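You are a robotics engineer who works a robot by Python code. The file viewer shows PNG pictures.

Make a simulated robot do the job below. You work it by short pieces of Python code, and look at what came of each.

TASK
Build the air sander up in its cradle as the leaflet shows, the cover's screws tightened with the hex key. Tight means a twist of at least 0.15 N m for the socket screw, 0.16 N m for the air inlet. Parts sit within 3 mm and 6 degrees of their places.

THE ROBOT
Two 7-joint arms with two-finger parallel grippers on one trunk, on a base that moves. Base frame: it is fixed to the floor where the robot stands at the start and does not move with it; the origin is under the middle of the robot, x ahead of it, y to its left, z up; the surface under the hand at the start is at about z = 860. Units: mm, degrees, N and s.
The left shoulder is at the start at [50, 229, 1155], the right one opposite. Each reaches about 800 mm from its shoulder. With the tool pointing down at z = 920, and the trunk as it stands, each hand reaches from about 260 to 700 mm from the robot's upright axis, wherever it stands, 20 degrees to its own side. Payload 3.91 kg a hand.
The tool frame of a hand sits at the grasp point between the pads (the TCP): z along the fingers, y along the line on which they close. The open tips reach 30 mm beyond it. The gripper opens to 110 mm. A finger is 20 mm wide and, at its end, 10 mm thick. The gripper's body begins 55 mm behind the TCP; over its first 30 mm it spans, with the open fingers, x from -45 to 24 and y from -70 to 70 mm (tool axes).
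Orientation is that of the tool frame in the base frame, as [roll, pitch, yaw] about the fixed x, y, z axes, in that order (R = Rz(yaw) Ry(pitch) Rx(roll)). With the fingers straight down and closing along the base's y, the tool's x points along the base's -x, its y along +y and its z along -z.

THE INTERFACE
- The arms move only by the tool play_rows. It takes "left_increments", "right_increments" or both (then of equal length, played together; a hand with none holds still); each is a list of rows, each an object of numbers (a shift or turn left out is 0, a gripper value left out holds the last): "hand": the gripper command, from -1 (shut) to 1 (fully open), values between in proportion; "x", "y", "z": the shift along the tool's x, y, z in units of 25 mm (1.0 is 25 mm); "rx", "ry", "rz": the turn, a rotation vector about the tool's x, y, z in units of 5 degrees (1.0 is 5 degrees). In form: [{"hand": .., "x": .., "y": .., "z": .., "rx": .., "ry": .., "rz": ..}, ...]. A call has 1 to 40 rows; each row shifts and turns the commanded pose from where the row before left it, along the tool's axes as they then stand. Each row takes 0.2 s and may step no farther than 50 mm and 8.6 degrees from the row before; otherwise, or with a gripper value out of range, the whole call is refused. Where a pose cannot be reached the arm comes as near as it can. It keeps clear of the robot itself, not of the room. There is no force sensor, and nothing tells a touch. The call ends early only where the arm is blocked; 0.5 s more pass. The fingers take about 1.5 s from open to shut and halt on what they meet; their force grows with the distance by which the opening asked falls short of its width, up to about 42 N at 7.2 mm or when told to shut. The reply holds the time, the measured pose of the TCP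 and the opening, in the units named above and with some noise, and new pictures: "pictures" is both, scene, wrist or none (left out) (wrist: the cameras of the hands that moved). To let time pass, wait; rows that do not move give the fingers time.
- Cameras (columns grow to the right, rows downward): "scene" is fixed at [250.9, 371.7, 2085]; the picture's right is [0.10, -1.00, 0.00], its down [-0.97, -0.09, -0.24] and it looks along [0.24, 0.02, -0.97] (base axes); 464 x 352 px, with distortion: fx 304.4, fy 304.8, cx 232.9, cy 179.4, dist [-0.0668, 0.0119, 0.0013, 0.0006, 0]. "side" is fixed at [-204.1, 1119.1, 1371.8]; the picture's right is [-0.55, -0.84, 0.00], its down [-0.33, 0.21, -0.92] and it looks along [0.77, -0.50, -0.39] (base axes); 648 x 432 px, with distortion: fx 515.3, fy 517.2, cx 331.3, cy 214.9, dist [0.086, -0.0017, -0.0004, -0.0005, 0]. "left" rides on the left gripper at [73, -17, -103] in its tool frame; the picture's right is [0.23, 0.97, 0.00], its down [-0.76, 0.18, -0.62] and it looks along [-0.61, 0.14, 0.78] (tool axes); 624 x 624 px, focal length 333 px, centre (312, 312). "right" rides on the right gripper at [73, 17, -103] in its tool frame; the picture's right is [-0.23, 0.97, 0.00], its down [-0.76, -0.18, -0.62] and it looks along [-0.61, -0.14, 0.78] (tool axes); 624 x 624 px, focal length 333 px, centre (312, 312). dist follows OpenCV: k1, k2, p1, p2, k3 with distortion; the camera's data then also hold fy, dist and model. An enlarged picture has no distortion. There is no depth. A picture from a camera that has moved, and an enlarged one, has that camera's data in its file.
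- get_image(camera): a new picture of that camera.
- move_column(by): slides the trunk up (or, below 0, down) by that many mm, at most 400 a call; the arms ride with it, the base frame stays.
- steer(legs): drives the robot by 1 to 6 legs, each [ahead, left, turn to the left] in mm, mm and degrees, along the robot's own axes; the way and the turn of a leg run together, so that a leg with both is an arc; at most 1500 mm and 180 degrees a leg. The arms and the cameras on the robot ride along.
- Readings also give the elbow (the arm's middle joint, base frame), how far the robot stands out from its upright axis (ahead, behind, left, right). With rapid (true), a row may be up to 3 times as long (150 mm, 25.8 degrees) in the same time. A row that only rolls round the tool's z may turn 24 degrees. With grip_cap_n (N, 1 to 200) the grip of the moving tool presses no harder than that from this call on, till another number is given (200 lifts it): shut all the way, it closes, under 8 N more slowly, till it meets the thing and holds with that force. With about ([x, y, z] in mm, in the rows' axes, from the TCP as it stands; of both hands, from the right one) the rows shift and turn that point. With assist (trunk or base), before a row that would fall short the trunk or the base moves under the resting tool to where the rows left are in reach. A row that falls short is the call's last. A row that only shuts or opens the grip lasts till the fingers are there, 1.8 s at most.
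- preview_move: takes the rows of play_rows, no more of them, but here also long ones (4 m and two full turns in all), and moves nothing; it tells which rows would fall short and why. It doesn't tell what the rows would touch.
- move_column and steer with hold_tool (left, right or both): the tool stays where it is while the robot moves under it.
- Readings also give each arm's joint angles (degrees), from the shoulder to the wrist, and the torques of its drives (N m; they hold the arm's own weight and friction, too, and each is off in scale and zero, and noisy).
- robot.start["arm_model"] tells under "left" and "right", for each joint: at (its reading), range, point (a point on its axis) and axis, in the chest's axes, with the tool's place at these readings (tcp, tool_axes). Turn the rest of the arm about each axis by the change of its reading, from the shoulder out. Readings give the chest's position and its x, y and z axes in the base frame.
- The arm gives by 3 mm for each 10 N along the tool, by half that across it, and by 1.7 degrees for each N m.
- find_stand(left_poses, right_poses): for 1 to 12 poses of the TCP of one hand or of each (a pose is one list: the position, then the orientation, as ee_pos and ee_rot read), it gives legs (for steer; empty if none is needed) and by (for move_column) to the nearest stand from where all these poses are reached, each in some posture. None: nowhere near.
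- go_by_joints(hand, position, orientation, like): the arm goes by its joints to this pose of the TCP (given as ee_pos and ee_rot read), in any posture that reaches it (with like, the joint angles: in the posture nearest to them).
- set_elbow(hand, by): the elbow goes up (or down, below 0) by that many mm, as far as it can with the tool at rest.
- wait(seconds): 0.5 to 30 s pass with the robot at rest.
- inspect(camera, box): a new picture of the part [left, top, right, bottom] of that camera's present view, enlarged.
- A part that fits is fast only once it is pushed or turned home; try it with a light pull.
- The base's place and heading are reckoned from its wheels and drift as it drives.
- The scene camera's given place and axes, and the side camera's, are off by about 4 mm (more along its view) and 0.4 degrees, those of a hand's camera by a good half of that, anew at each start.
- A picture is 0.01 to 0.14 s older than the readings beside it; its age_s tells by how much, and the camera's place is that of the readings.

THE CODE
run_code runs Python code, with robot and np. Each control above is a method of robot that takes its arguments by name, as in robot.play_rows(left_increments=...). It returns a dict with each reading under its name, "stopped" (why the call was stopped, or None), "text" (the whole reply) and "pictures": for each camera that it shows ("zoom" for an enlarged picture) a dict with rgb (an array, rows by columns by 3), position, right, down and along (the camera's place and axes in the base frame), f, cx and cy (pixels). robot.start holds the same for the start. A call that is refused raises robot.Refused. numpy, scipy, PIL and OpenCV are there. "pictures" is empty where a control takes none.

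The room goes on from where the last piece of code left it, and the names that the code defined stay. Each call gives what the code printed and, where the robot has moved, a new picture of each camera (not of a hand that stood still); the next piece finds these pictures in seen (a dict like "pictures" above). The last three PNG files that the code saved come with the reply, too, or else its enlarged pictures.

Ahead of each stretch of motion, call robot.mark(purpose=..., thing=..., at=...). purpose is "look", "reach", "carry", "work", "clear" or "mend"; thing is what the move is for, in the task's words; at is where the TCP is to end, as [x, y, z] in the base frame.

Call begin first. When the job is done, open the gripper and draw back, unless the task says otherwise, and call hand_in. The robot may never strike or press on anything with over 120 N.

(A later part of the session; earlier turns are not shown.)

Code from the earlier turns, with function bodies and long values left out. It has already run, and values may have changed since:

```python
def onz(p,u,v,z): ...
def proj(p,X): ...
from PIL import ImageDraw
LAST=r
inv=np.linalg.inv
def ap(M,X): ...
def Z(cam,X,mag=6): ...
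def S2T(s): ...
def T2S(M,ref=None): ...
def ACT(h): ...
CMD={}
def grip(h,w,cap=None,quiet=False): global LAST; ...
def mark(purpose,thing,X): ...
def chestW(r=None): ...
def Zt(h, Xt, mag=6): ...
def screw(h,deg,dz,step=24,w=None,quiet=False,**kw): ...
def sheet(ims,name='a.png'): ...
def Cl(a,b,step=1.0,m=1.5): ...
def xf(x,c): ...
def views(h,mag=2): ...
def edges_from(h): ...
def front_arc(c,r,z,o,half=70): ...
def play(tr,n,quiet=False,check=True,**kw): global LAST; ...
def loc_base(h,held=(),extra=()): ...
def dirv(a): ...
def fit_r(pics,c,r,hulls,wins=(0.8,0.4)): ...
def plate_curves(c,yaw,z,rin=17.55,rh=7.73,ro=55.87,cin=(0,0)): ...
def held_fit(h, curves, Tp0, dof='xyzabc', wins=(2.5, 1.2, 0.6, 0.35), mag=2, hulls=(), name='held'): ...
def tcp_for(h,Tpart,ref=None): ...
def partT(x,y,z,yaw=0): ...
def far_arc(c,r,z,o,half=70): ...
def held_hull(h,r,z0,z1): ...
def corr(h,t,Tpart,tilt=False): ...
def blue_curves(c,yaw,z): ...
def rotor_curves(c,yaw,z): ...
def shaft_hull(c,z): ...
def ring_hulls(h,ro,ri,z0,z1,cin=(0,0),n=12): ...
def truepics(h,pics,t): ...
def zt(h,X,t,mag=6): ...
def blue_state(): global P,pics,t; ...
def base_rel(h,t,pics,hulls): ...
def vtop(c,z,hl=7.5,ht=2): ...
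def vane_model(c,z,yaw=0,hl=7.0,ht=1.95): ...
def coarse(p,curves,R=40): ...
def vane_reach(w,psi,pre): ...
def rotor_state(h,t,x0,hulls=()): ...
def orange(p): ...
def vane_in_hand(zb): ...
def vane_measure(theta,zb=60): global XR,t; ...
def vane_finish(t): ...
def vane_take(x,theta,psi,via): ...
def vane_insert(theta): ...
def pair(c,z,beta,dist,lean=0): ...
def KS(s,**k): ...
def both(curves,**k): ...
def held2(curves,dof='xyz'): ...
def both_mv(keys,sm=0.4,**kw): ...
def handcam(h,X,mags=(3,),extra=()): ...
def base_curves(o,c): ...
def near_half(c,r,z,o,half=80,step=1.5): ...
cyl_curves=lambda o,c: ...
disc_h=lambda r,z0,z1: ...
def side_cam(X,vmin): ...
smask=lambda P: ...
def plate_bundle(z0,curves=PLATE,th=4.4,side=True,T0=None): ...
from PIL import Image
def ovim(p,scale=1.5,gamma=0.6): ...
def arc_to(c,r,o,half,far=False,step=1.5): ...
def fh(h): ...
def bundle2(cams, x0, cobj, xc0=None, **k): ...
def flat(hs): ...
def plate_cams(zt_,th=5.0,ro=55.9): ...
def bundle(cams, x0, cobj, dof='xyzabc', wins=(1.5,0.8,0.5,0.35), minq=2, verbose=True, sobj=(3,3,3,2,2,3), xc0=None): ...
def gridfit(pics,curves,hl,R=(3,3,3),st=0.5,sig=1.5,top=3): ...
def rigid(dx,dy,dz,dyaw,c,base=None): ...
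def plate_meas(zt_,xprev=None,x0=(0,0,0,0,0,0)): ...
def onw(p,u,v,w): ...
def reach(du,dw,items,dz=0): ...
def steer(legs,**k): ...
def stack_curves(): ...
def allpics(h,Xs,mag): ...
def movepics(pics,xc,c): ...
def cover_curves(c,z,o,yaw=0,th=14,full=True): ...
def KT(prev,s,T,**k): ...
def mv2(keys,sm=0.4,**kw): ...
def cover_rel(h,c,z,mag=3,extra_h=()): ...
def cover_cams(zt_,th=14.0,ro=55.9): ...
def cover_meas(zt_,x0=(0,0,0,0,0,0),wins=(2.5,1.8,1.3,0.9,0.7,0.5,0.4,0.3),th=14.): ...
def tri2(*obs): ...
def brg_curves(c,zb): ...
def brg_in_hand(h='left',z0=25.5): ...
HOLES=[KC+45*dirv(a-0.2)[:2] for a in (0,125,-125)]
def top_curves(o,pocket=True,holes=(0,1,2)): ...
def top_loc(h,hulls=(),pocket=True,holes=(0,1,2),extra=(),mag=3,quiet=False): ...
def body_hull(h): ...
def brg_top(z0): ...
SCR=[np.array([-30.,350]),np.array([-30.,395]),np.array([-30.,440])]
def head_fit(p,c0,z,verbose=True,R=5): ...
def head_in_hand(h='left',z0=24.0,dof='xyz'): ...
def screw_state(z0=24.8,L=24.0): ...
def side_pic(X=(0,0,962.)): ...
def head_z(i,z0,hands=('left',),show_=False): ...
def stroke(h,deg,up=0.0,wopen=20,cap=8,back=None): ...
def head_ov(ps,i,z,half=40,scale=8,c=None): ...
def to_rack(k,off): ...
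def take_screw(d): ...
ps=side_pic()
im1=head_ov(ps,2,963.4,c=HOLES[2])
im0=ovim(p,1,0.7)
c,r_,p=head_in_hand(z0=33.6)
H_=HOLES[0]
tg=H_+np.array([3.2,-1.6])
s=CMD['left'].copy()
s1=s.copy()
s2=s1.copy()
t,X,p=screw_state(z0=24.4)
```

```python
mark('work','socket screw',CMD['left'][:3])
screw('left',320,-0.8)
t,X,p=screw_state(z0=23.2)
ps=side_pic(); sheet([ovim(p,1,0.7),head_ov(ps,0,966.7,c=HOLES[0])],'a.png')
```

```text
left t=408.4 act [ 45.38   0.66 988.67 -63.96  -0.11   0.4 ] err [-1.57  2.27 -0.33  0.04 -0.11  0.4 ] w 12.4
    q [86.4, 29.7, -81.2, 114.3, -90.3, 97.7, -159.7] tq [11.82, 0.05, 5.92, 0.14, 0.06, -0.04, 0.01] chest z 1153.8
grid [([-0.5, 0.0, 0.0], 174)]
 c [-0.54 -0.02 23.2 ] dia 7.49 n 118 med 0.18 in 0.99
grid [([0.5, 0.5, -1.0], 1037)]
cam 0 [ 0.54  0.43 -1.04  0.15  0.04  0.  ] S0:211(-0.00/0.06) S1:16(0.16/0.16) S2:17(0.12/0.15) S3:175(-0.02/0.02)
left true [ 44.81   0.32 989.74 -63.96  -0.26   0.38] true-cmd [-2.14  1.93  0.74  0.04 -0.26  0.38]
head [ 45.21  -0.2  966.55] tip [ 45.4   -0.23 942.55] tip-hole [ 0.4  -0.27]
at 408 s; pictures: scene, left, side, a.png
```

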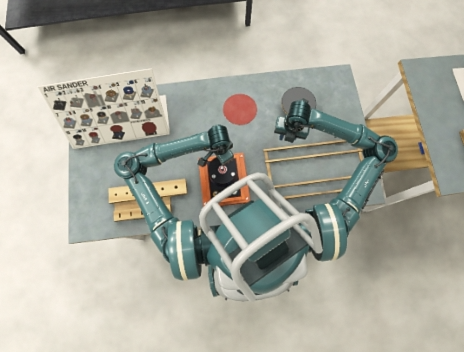

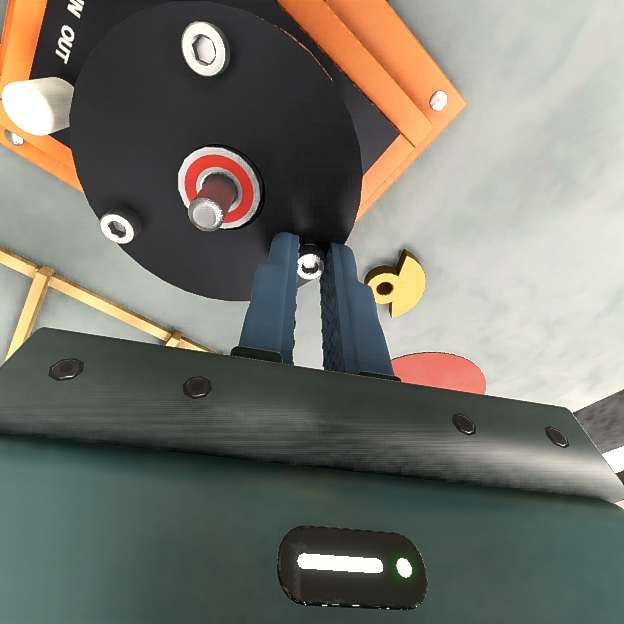

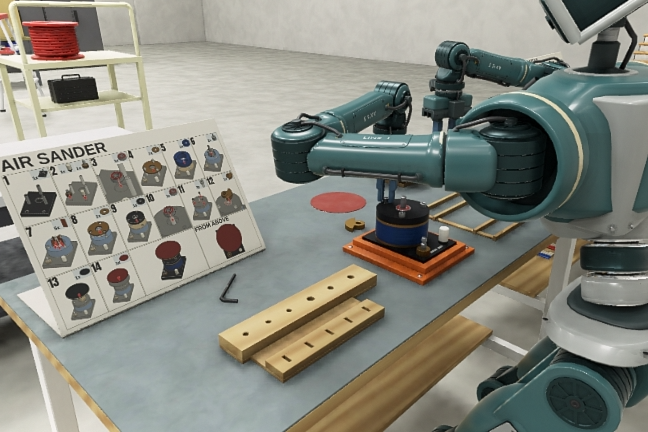

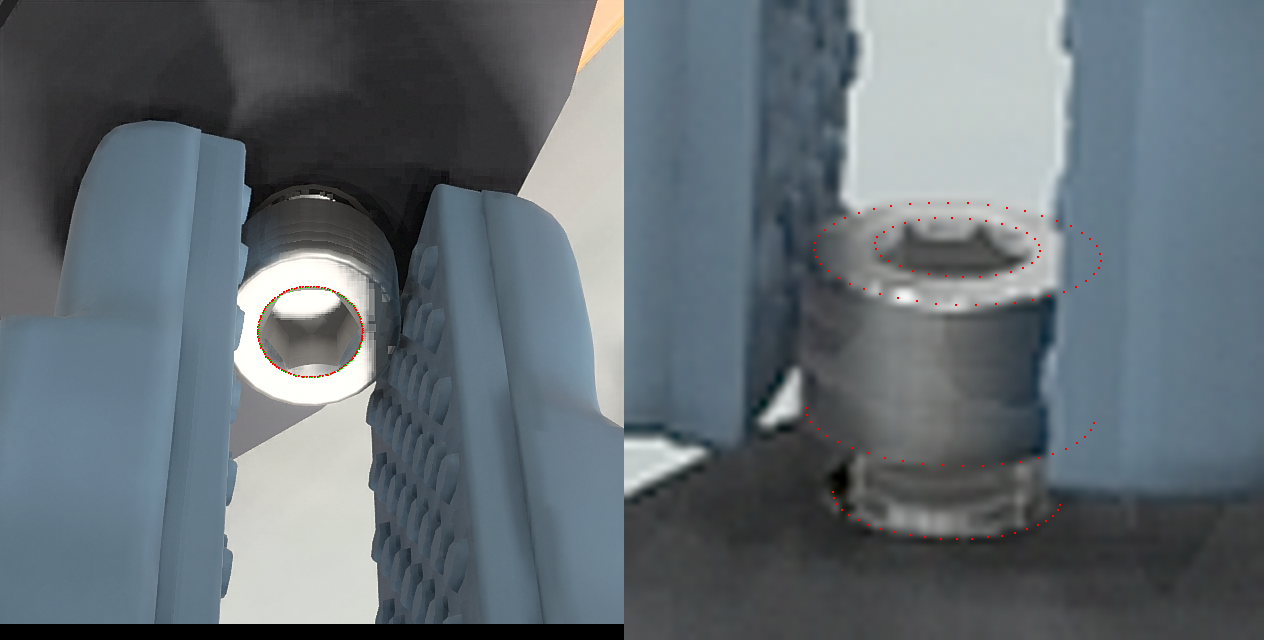

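```python
for k in range(3): stroke('left',320,up=0.5)
print(CMD['left'],LAST['left_width'],LAST['left_joint angles'],LAST['chest position'])
t,X,p=screw_state(z0=24.0)
ps=side_pic(); im1=head_ov(ps,0,963.4,c=HOLES[0]); im0=ovim(p,1,0.7)
FILLED=list(HOLES)
sheet([im0,im1],'a.png')
pk1=Z('side',np.array([125,365,861.]),6); pk2=Z('scene',np.array([125,365,861.]),6)
ovim(pk1,2,0.6).save('b.png'); ovim(pk2,2,0.6).save('c.png')
```

```text
[ 46.95   -1.607 987.167 -64.      0.      0.   ] 12.3 [86.9, 29.9, -82.9, 114.3, -90.5, 96.0, -159.9] [253.5, 296.2, 1158.6]
grid [([-0.75, 0.0, 0.0], 151)]
 c [-0.87  0.11 24.  ] dia 7.58 n 112 med 0.18 in 0.98
grid [([1.0, -0.5, 0.5], 993)]
cam 0 [ 1.06 -0.66  0.29  0.1   0.   -0.  ] S0:202(-0.02/0.07) S1:23(0.15/0.15) S2:19(0.12/0.13) S3:111(0.00/0.02)
left true [ 45.14  -0.28 985.67 -64.11  -0.26   0.11] true-cmd [-1.81  1.32 -1.49 -0.11 -0.26  0.11]
head [ 45.71  -1.09 961.68] tip [ 45.8   -1.17 937.68] tip-hole [ 0.8  -1.21]
at 434 s; pictures: scene, left, side, a.png, b.png, c.png
```

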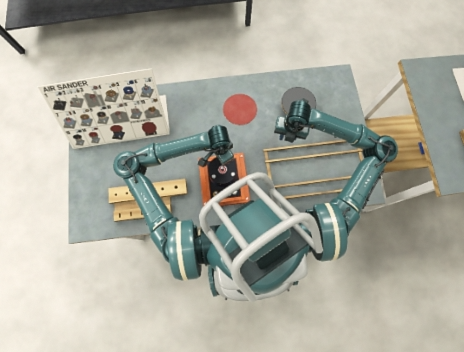

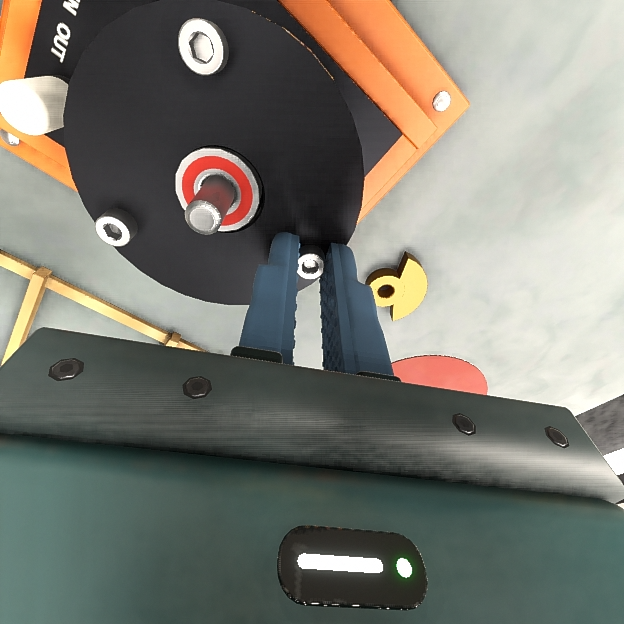

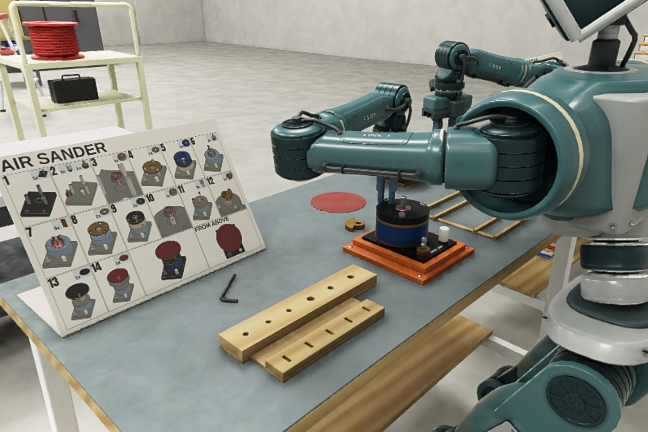

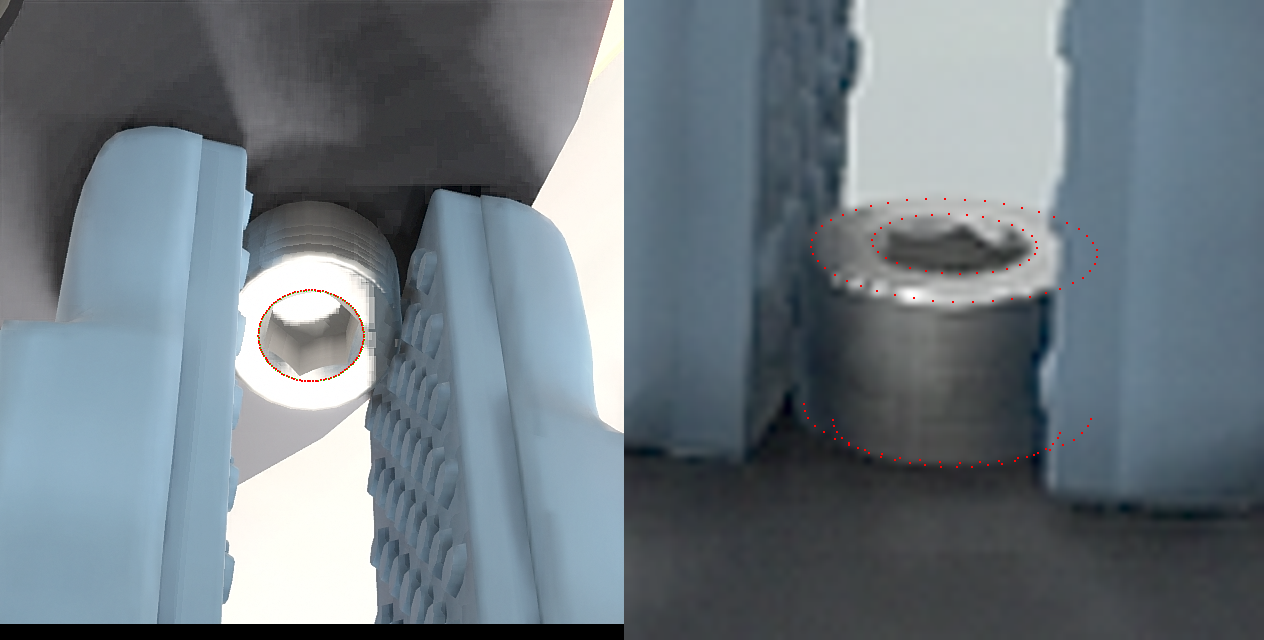

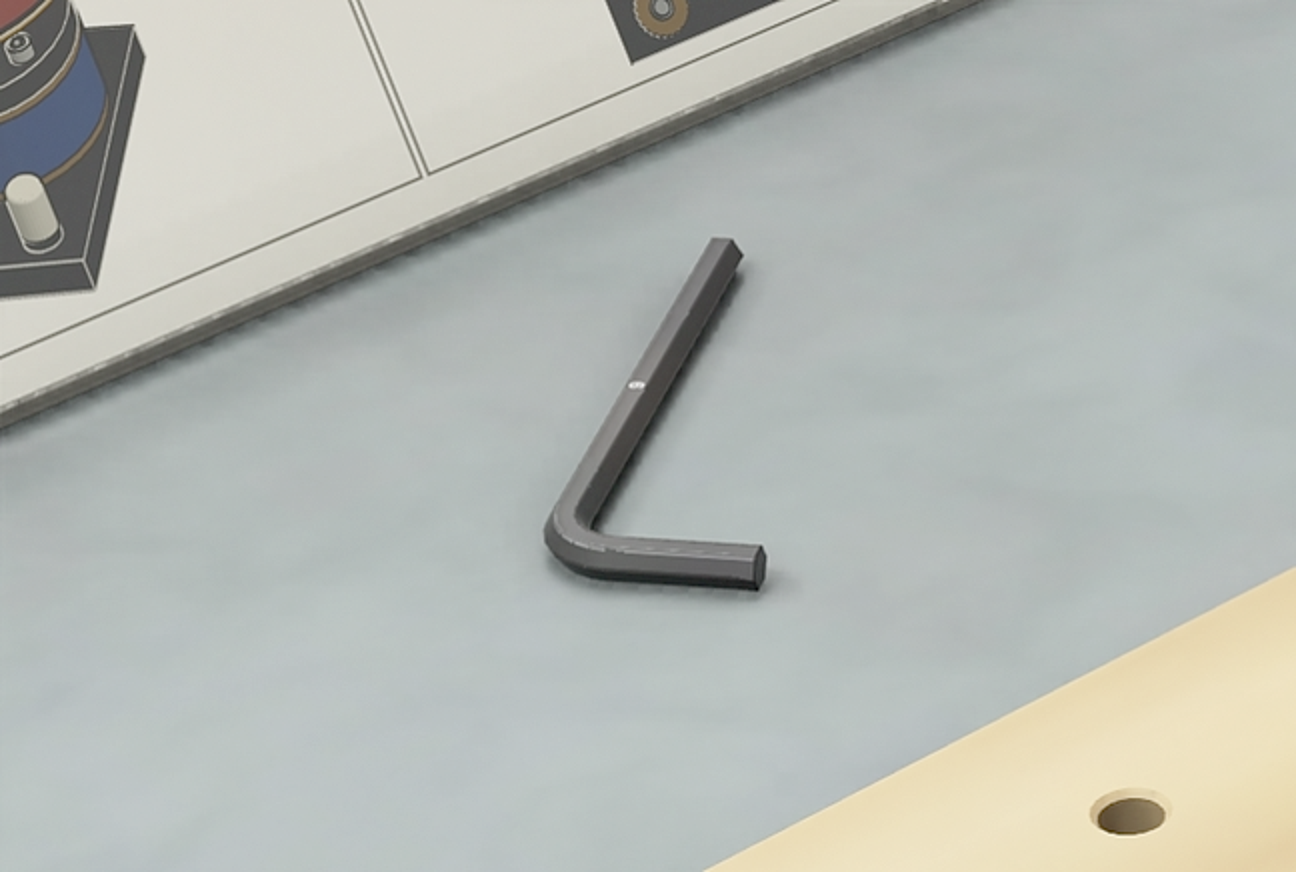

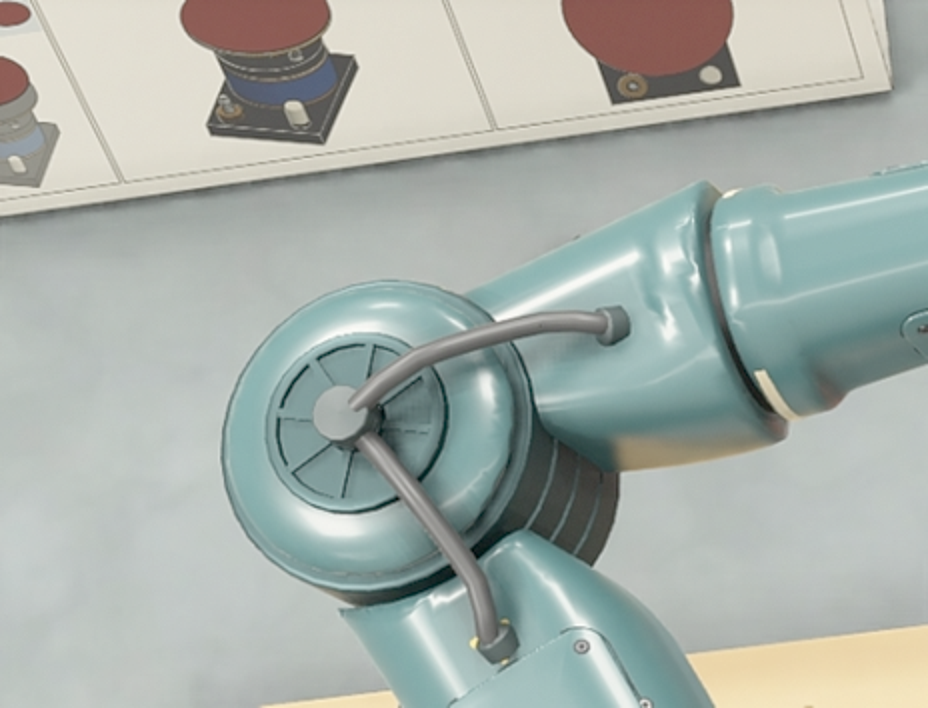

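```python
def on(p,u,v,z,s=2): 
    return np.array(onz(p,u/s,v/s,z))
A=on(pk1,722,238,864); B=on(pk1,636,385,864); B2=on(pk1,575,495,864); S1=on(pk1,760,549,864); S2=on(pk1,620,540,864)
print(A,B,B2,S1,S2)
dl=(A-B2)[:2]; dl/=np.linalg.norm(dl); ds=(S1-S2)[:2]; ds/=np.linalg.norm(ds)
print(np.degrees(np.arctan2(dl[1],dl[0])),np.degrees(np.arctan2(ds[1],ds[0])))
tt_=np.linalg.solve(np.stack([dl,-ds],1),(S1-A)[:2]); corner=A[:2]+tt_[0]*dl; print(corner,np.linalg.norm(A[:2]-corner),np.linalg.norm(S1[:2]-corner))
# key frame: origin at the corner of the two axes, x along the long arm, y along the short arm, z normal
def key_curves(LL=88.,LS=33.,rb=7.,sel=None):
    R_=6/np.sqrt(3); cs=[]
    for k in range(6):
        a=np.radians(60*k); y,z=R_*np.cos(a),R_*np.sin(a)
        if sel is None or k in sel:
            cs.append(Cl(np.array([rb+3,y,z]),np.array([LL,y,z]))); cs.append(Cl(np.array([y,rb+3,z]),np.array([y,LS,z])))
    return cs
def drawX(p,Xs,scale=2,gamma=0.6,col=(255,0,0),im=None):
    if im is None:
        a=(255*(p['rgb']/255.)**gamma).astype(np.uint8); im=Image.fromarray(a).resize((int(a.shape[1]*scale),int(a.shape[0]*scale)),Image.BICUBIC)
    d=ImageDraw.Draw(im)
    for X_ in Xs:
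        for (u,v) in (proj(p,np.atleast_2d(X_))+0.5)*scale: d.rectangle([u-0.5,v-0.5,u+0.5,v+0.5],fill=col)
    return im
def hexring(x,R_=6/np.sqrt(3),n=6):
    V=np.array([[x,R_*np.cos(a),R_*np.sin(a)] for a in np.radians(np.arange(0,361,60))]); return np.concatenate([np.linspace(V[i],V[i+1],n) for i in range(6)])
def keyT(c,ang,z=861.):
    x=dirv(ang); x=np.array([x[0],x[1],0]); y=np.array([x[1],-x[0],0]); M=np.eye(4); M[:3,0]=x; M[:3,1]=y; M[:3,2]=np.cross(x,y); M[:3,3]=[c[0],c[1],z]; return M
ang=np.degrees(np.arctan2(dl[1],dl[0])); TK=keyT(corner,ang); LL=np.linalg.norm(A[:2]-corner); LS=np.linalg.norm(S1[:2]-corner)
im=drawX(pk1,[ap(TK,c[0]) for c in key_curves(LL,LS)]+[ap(TK,hexring(LL)),ap(TK,hexring(LS)[:,[1,0,2]])],scale=4); im.crop((1000,400,1700,1250)).resize((1050,1275)).save('a.png')
```

```text
[162.84  322.519 864.   ] [134.522 359.607 864.   ] [114.474 385.033 864.   ] [ 82.102 374.663 864.   ] [ 99.126 387.721 864.   ]
-52.27128407231608 -142.51071579690756
[107.453 394.108] 90.51427773735259 31.9490283369922
at 434 s; pictures: a.png
```

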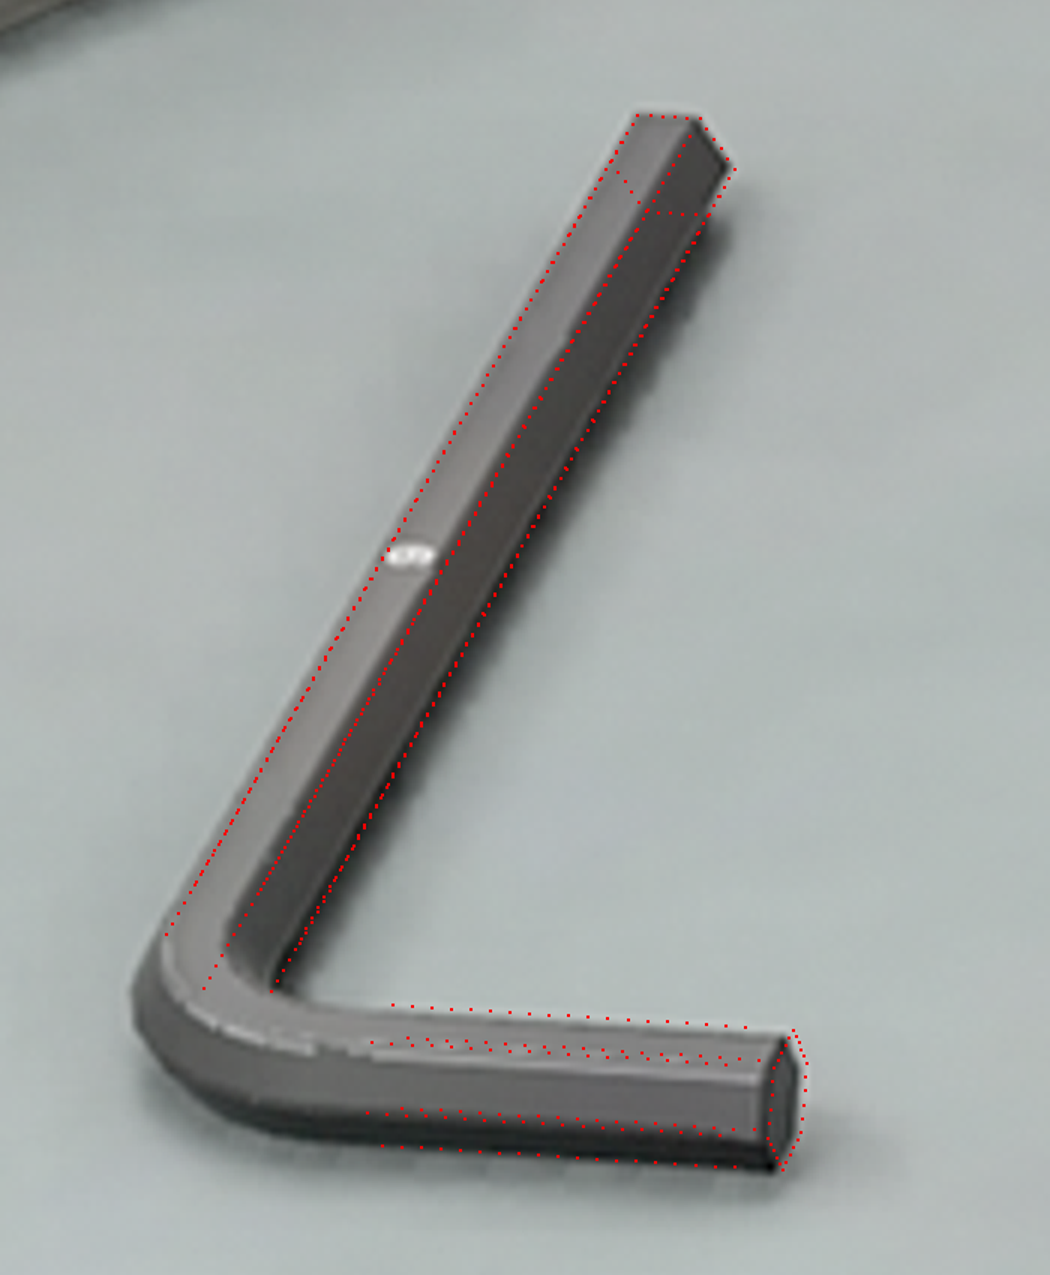

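```python
KCORN=np.array([106.8,394.9]); KANG=-52.3; LL=91.5; LS=31.5
TK0=keyT(KCORN,KANG)
def Tr_(x=0,y=0,z=0): M=np.eye(4); M[:3,3]=[x,y,z]; return M
K2L=Tr_(55,0,-27.5)                       # left tool in the key frame
K2R=np.eye(4); K2R[:3,0]=[0,-1,0]; K2R[:3,1]=[0,0,-1]; K2R[:3,2]=[1,0,0]   # right tool in the key frame
sPick=T2S(TK0@K2L,ref=np.array([0,0,0,130,0,0.])); print(sPick)
Cw0=chestW(); qL=np.array(LAST['left_joint angles']); qR=np.array(LAST['right_joint angles'])
qL[6]=60; qR[6]=-40
def ho(P,psi,tilt):
    TL=S2T(np.array([0,0,0,psi,-tilt,0.])); TK=TL@inv(K2L); TK[:3,3]=P
    sl=T2S(TK@K2L,ref=np.array([0,0,0,psi,-tilt,0.])); sr=T2S(TK@K2R,ref=np.array([0,0,0,psi-270,0,0.])); sr2=T2S(TK@Tr_(-60)@K2R,ref=sr)
    return TK,sl,sr,sr2
for P,psi,tilt in (((110,0,1070),230,45),((110,0,1070),240,45),((120,20,1070),235,55),((90,30,1080),245,45)):
    TK,sl,sr,sr2=ho(np.array(P,float),psi,tilt); print(P,psi,tilt,sl.round(0),sr.round(0))
    reach(0,0,[('L','left',sl),('R','right',sr),('Rpre','right',sr2)])
reach(0,0,[('pick','left',sPick)]+[('drive','right',[*hh,1051,ps_,0,0]) for hh in HOLES for ps_ in (0,)]+[('driveup','right',[*HOLES[1],1085,0,0,0])])
```

```text
[140.434 351.383 888.5   127.7     0.      0.   ]
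(110, 0, 1070) 230 45 [ 147.   45. 1051.  230.  -45.    0.] [ 110.    0. 1070.  -40.    0.   45.]
   L left [ 84.  33. -73.  72. -54.  99.  96.] err 0.0 [ -13.  311. 1132.]
   R right [  85.   21.  -76.  114. -120.   70.  -46.] err 0.0 [  14. -395. 1134.]
   Rpre right [  93.   28.  -74.  121. -111.   71.  -43.] err 0.0 [   2. -427. 1175.]
(110, 0, 1070) 240 45 [ 139.   51. 1051.  240.  -45.    0.] [ 110.    0. 1070.  -30.    0.   45.]
   L left [ 83.  40. -74.  81. -53.  91. 104.] err 0.0 [ -33.  341. 1132.]
   R right [  83.   23.  -73.  112. -112.   65.  -61.] err 0.0 [  10. -405. 1126.]
   Rpre right [  86.   29.  -68.  118. -105.   70.  -60.] err 0.0 [  -1. -435. 1145.]
(120, 20, 1070) 235 55 [ 151.   64. 1041.  235.  -55.    0.] [ 120.   20. 1070.  -35.    0.   35.]
   L left [ 79.  37. -71.  70. -47.  98.  94.] err 0.0 [ -26.  327. 1113.]
   R right [  88.   14.  -76.  102. -107.   74.  -57.] err 0.0 [  24. -359. 1154.]
   Rpre right [  93.   18.  -71.  107. -101.   79.  -56.] err 0.0 [  18. -381. 1178.]
(90, 30, 1080) 245 45 [ 115.   83. 1061.  245.  -45.    0.] [  90.   30. 1080.  -25.    0.   45.]
   L left [ 84.  49. -75.  91. -51.  87. 108.] err 0.0 [ -67.  380. 1140.]
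   R right [  84.   18.  -73.  110. -110.   65.  -62.] err 0.0 [  18. -380. 1132.]
   Rpre right [  88.   24.  -68.  116. -103.   70.  -62.] err 0.0 [   9. -412. 1153.]
   pick left [ 78.  67. -88.  87. -94.  81. -32.] err 0.0 [-144.  434. 1128.]
   drive right [ 99.   3. -84.  92. -81.  96. -90.] err 0.0 [  25. -298. 1208.]
   drive right [ 98.  -4. -81.  98. -81.  97. -77.] err 0.0 [  23. -257. 1202.]
   drive right [ 94.   8. -77. 111. -82. 101. -76.] err 0.0 [  27. -326. 1181.]
   driveup right [ 99.  -5. -76.  95. -80. 102. -77.] err 0.0 [  21. -253. 1210.]
at 434 s; pictures: none, as the robot has not moved
```

```python
s=CMD['left'].copy(); s1=s.copy(); s1[2]=1020; s1[3]+=8
mark('clear','socket screw',s1[:3])
grip('left',24,cap=8,quiet=True)
mark('reach','hex key',[*sPick[:2],902])
pre=sPick.copy(); pre[:2]+=[2.2,-1.3]; pre[2]=901; p2_=pre.copy(); p2_[2]=945; p2_[3]=122
mv2([(s1,None,0.6),(np.array([80,190,1012,35,0,0]),None,2.2),(p2_,None,2.1),(pre,None,0.7,dict(hold=0.4))],sm=0.5)
pk=[Z('left',ap(TK0,np.array([[x_,y_,0.]]))[0],4) for x_,y_ in ((75,0),(20,12))]
ims=[drawX(q,[ap(TK0,c[0]) for c in key_curves(LL,LS)]+[ap(TK0,hexring(LL)),ap(TK0,hexring(LS)[:,[1,0,2]])],scale=1.4) for q in pk]
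sheet(ims,'a.png')
```

```text
left t=440.6 act [139.86 351.92 899.24 127.82   0.06  -0.3 ] err [-2.77  1.84 -1.76  0.12  0.06 -0.3 ] w 24.1
    q [76.0, 66.7, -83.7, 86.9, -95.4, 83.0, -32.1] tq [10.67, 2.13, 6.64, 0.28, 0.06, -0.06, -0.08] chest z 1160.4
at 441 s; pictures: scene, left, side, a.png
```

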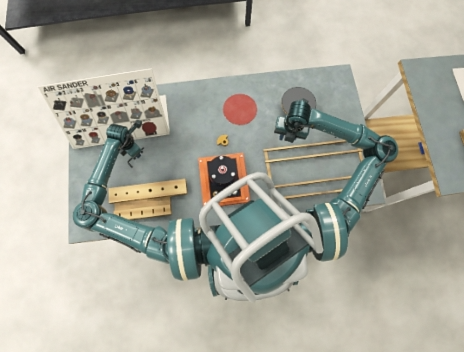

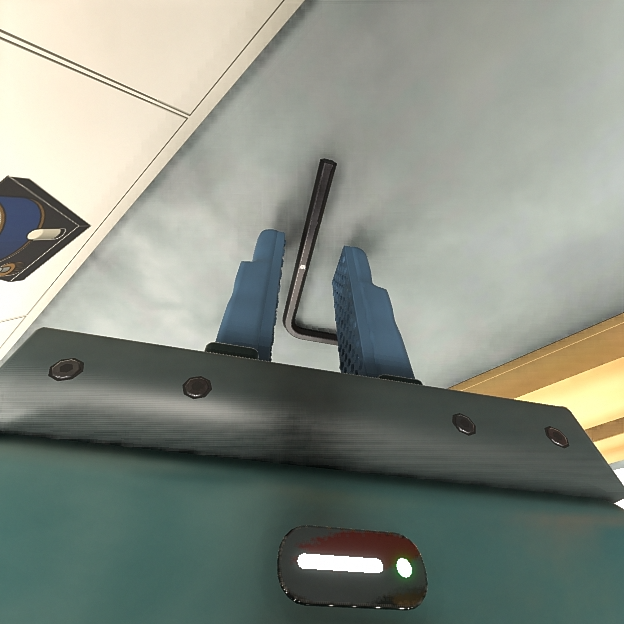

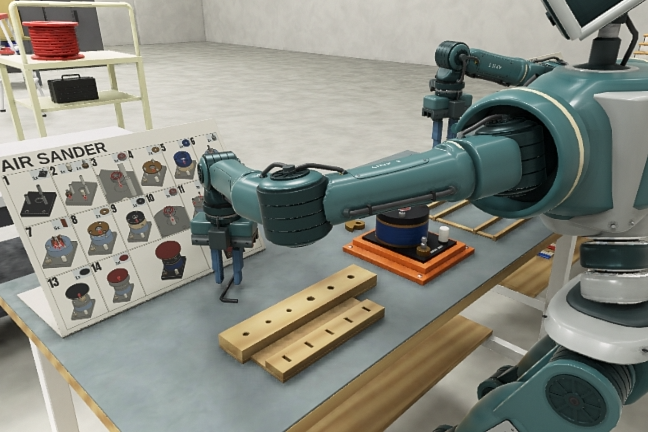

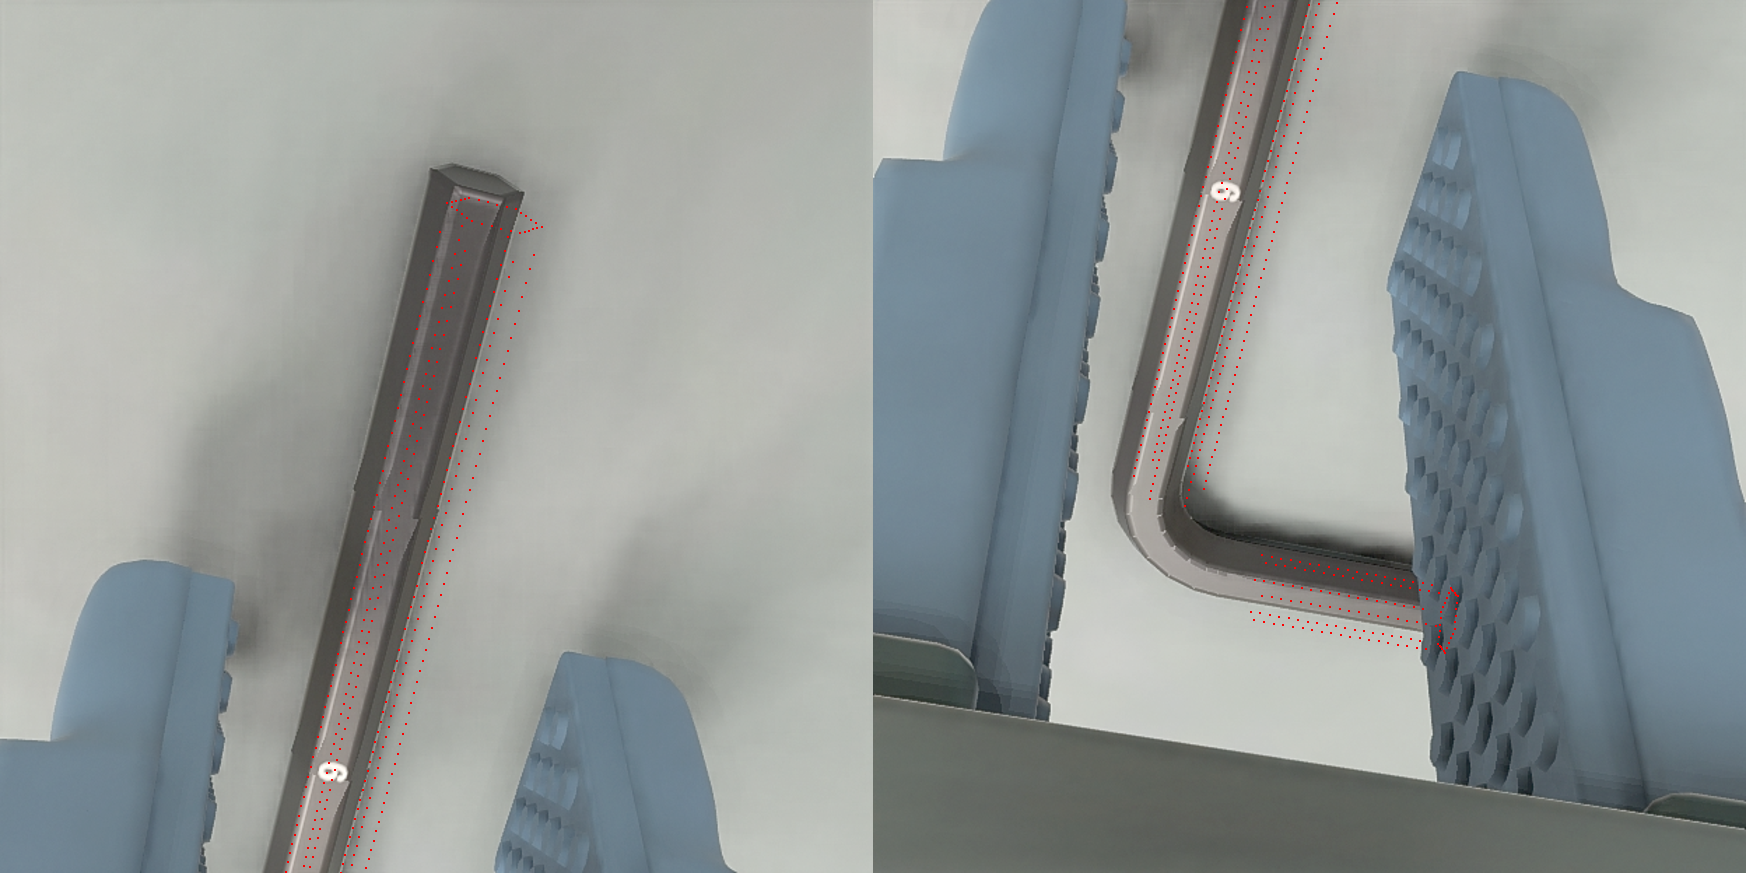

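```python
def xfc(M,cs): return [(ap(M,X_),T_@M[:3,:3].T,pol) for X_,T_,pol in cs]
R6=6/np.sqrt(3)
def seg(a,b,step=1.0,m=0.3): return Cl(np.array(a,float),np.array(b,float),step=step,m=m)
kc=[seg((10,R6,0),(LL,R6,0),m=1),seg((10,-R6,0),(LL,-R6,0),m=1),seg((-R6/2,10,-3),(-R6/2,LS,-3)),seg((LL,-R6/2,3),(LL,R6/2,3),step=0.3),seg((LL,R6/2,3),(LL,R6,0),step=0.3),seg((LL,-R6/2,3),(LL,-R6,0),step=0.3)]
hl=flat(fh('left'))
cs=xfc(TK0,kc); g=gridfit(pk,cs,hl,R=(4,4,0),st=0.25,top=2)
cm=dict(pics=pk,static=cs,moving=[],hs=hl,hm=[],sig=(5,5,3,0.05,0.05,2),c=ap(TK0,np.array([[55,0,0.]]))[0])
x,obs=bundle([cm],np.zeros(6),np.zeros(3),dof='',wins=(0.8,0.5,0.3),xc0=[np.r_[g,0,0,0]])
TKm=xf(x[:6],cm['c'])@TK0
a=ACT('left'); print('key in tool',(inv(S2T(a))@TKm).round(3))
sheet([ovim(q,1.3,0.6) for q in pk],'a.png')
Tt=S2T(a); w_=LAST['left_width']/2
tipc=[np.linspace([x0_,s_*w_,30],[x1_,s_*w_,30],12) for s_ in(-1,1) for x0_,x1_ in((-10,10),)]
pk1=Z('side',np.array([135,358,870.]),6)
im=drawX(pk1,[ap(Tt,q) for q in tipc]+[ap(TK0,c[0]) for c in key_curves(LL,LS)],scale=4); im.crop((900,450,1750,1250)).save('b.png')
```

```text
grid [([2.75, -0.25, 0.0], 543), ([3.0, -0.5, 0.0], 528)]
cam 0 [ 2.4  -0.35 -0.56  0.    0.   -0.35] S0:44(-0.22/0.22) S1:108(0.02/0.02) S2:18(0.01/0.02) S3:10(-0.03/0.03) S4:10(0.08/0.08) S5:10(0.12/0.12)
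key in tool [[  1.     -0.008  -0.001 -52.507]
 [  0.008   1.      0.005  -2.055]
 [  0.001  -0.005   1.     38.763]
 [  0.      0.      0.      1.   ]]
at 441 s; pictures: a.png, b.png
```

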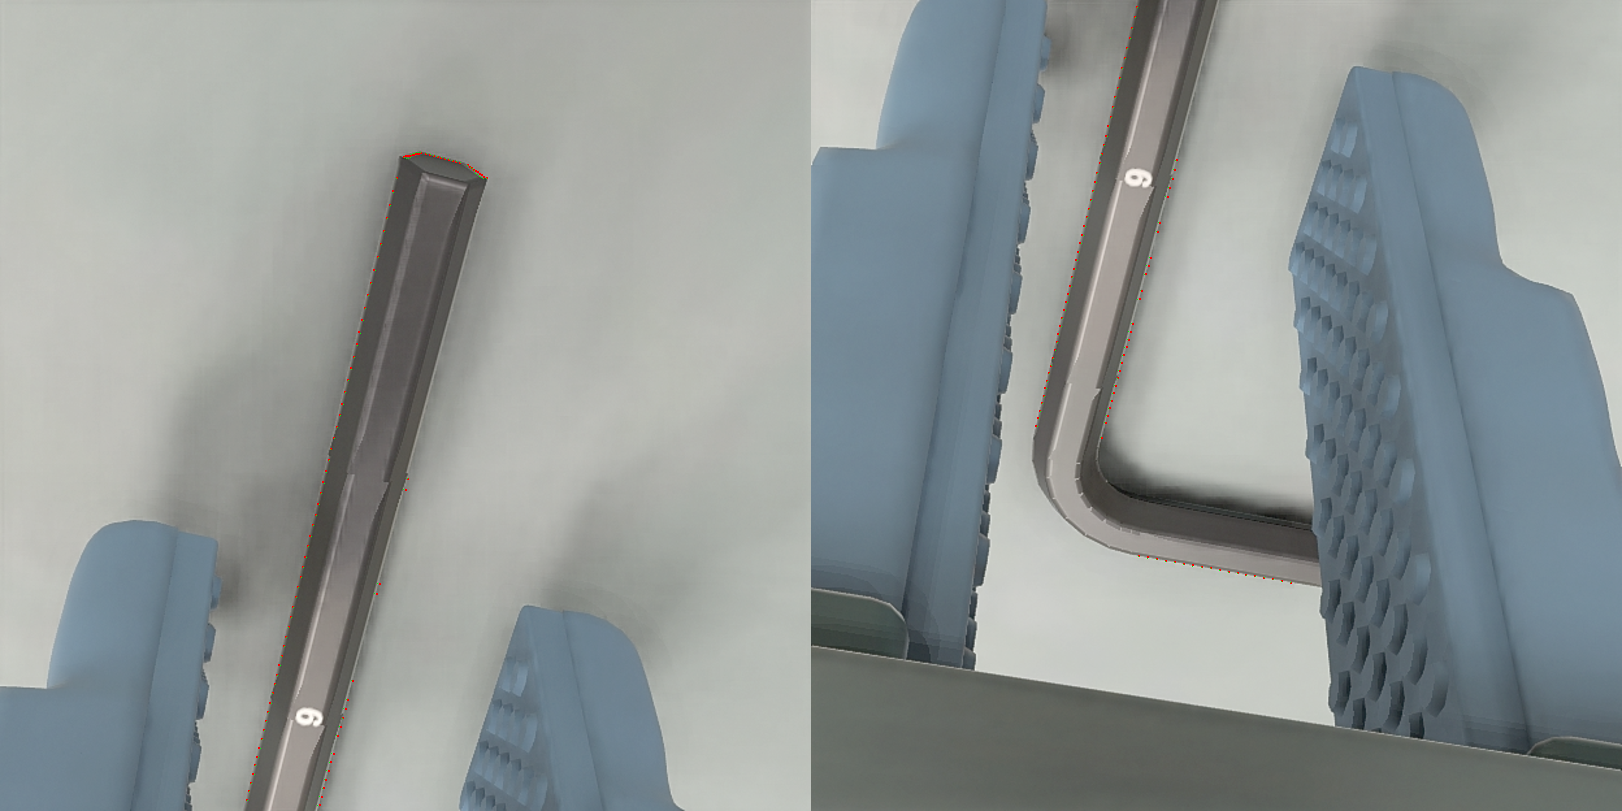

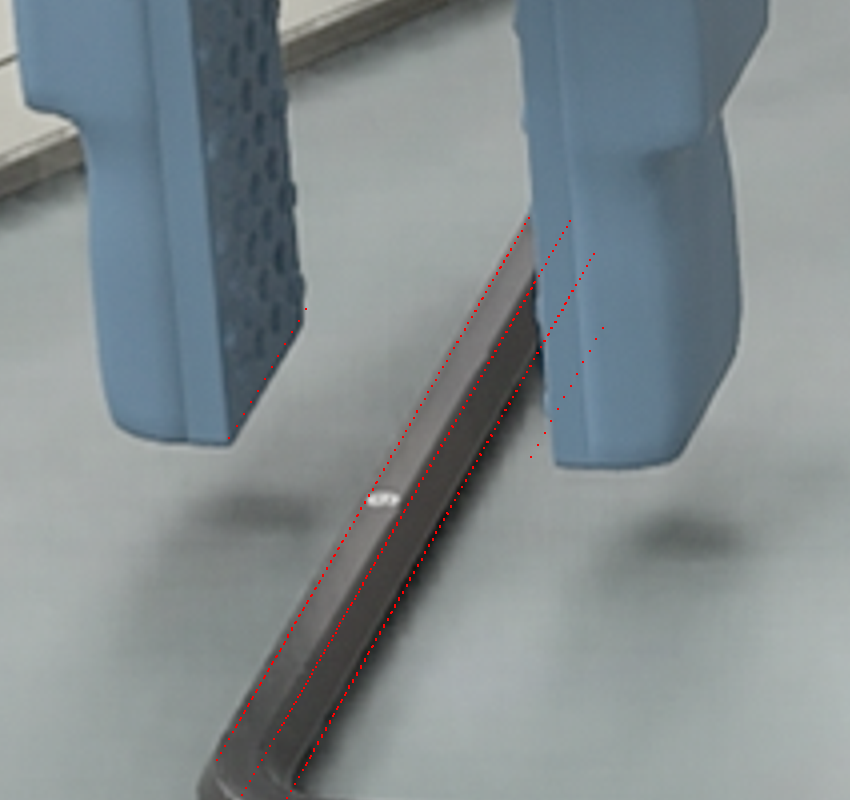

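```python
Tt=S2T(CMD['left']); d=Tt[:3,:3]@np.array([2.0,-1.5,11.6])
s=CMD['left'].copy(); s1=s.copy(); s1[:3]+=[d[0],d[1],-6]; s1[3]-=0.45; s2=s1.copy(); s2[2]=s[2]+d[2]
mark('reach','hex key',s2[:3])
mv2([(s1,None,0.4,dict(wl=18)),(s2,None,0.6,dict(hold=0.3))],sm=0.3)
sKeyPick=CMD['left'].copy(); aKeyPick=ACT('left')
pk1=Z('side',np.array([135,358,870.]),6); im1=ovim(pk1,4,0.6).crop((900,450,1750,1250))
grip('left',0,cap=15)
s3=s2.copy(); s3[2]+=25
mark('carry','hex key',s3[:3])
mv2([(s3,None,0.6)],sm=0.3)
pk1=Z('side',np.array([135,358,895.]),6); im2=ovim(pk1,4,0.6).crop((900,450,1750,1250)); sheet([im1,im2],'b.png')
pk=[Zt('left',np.array([x_,y_,27.]),4) for x_,y_ in ((20,0),(-40,12))]
KL=inv(K2L)
sheet([drawX(q,[ap(KL,c[0]) for c in key_curves(LL,LS)]+[ap(KL,hexring(LL)),ap(KL,hexring(LS)[:,[1,0,2]])],scale=1.4) for q in pk],'a.png')
```

```text
left t=442.8 act [144.9  350.93 888.41 127.19  -0.06  -0.23] err [-0.15  1.51 -0.99 -0.06 -0.06 -0.23] w 18.2
    q [75.0, 65.6, -83.9, 85.3, -95.7, 81.9, -33.0] tq [10.95, 2.9, 6.62, 0.43, 0.06, -0.03, -0.03] chest z 1160.4
left t=444.4 act [144.55 350.89 888.35 127.18  -0.02  -0.25] err [-0.49  1.47 -1.05 -0.07 -0.02 -0.25] w 6.1
    q [75.0, 65.7, -83.9, 85.4, -95.7, 81.8, -33.0] tq [10.83, 2.79, 6.36, 0.34, 0.09, 0.03, -0.06] chest z 1160.4
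left t=445.7 act [143.77 350.56 913.44 127.25  -0.08  -0.18] err [-1.28  1.14 -0.96 -0.   -0.08 -0.18] w 6.1
    q [77.3, 66.4, -82.6, 86.5, -95.0, 85.4, -32.8] tq [11.5, 1.48, 6.61, 0.05, 0.13, 0.06, -0.13] chest z 1160.4
at 446 s; pictures: scene, left, side, b.png, a.png
```

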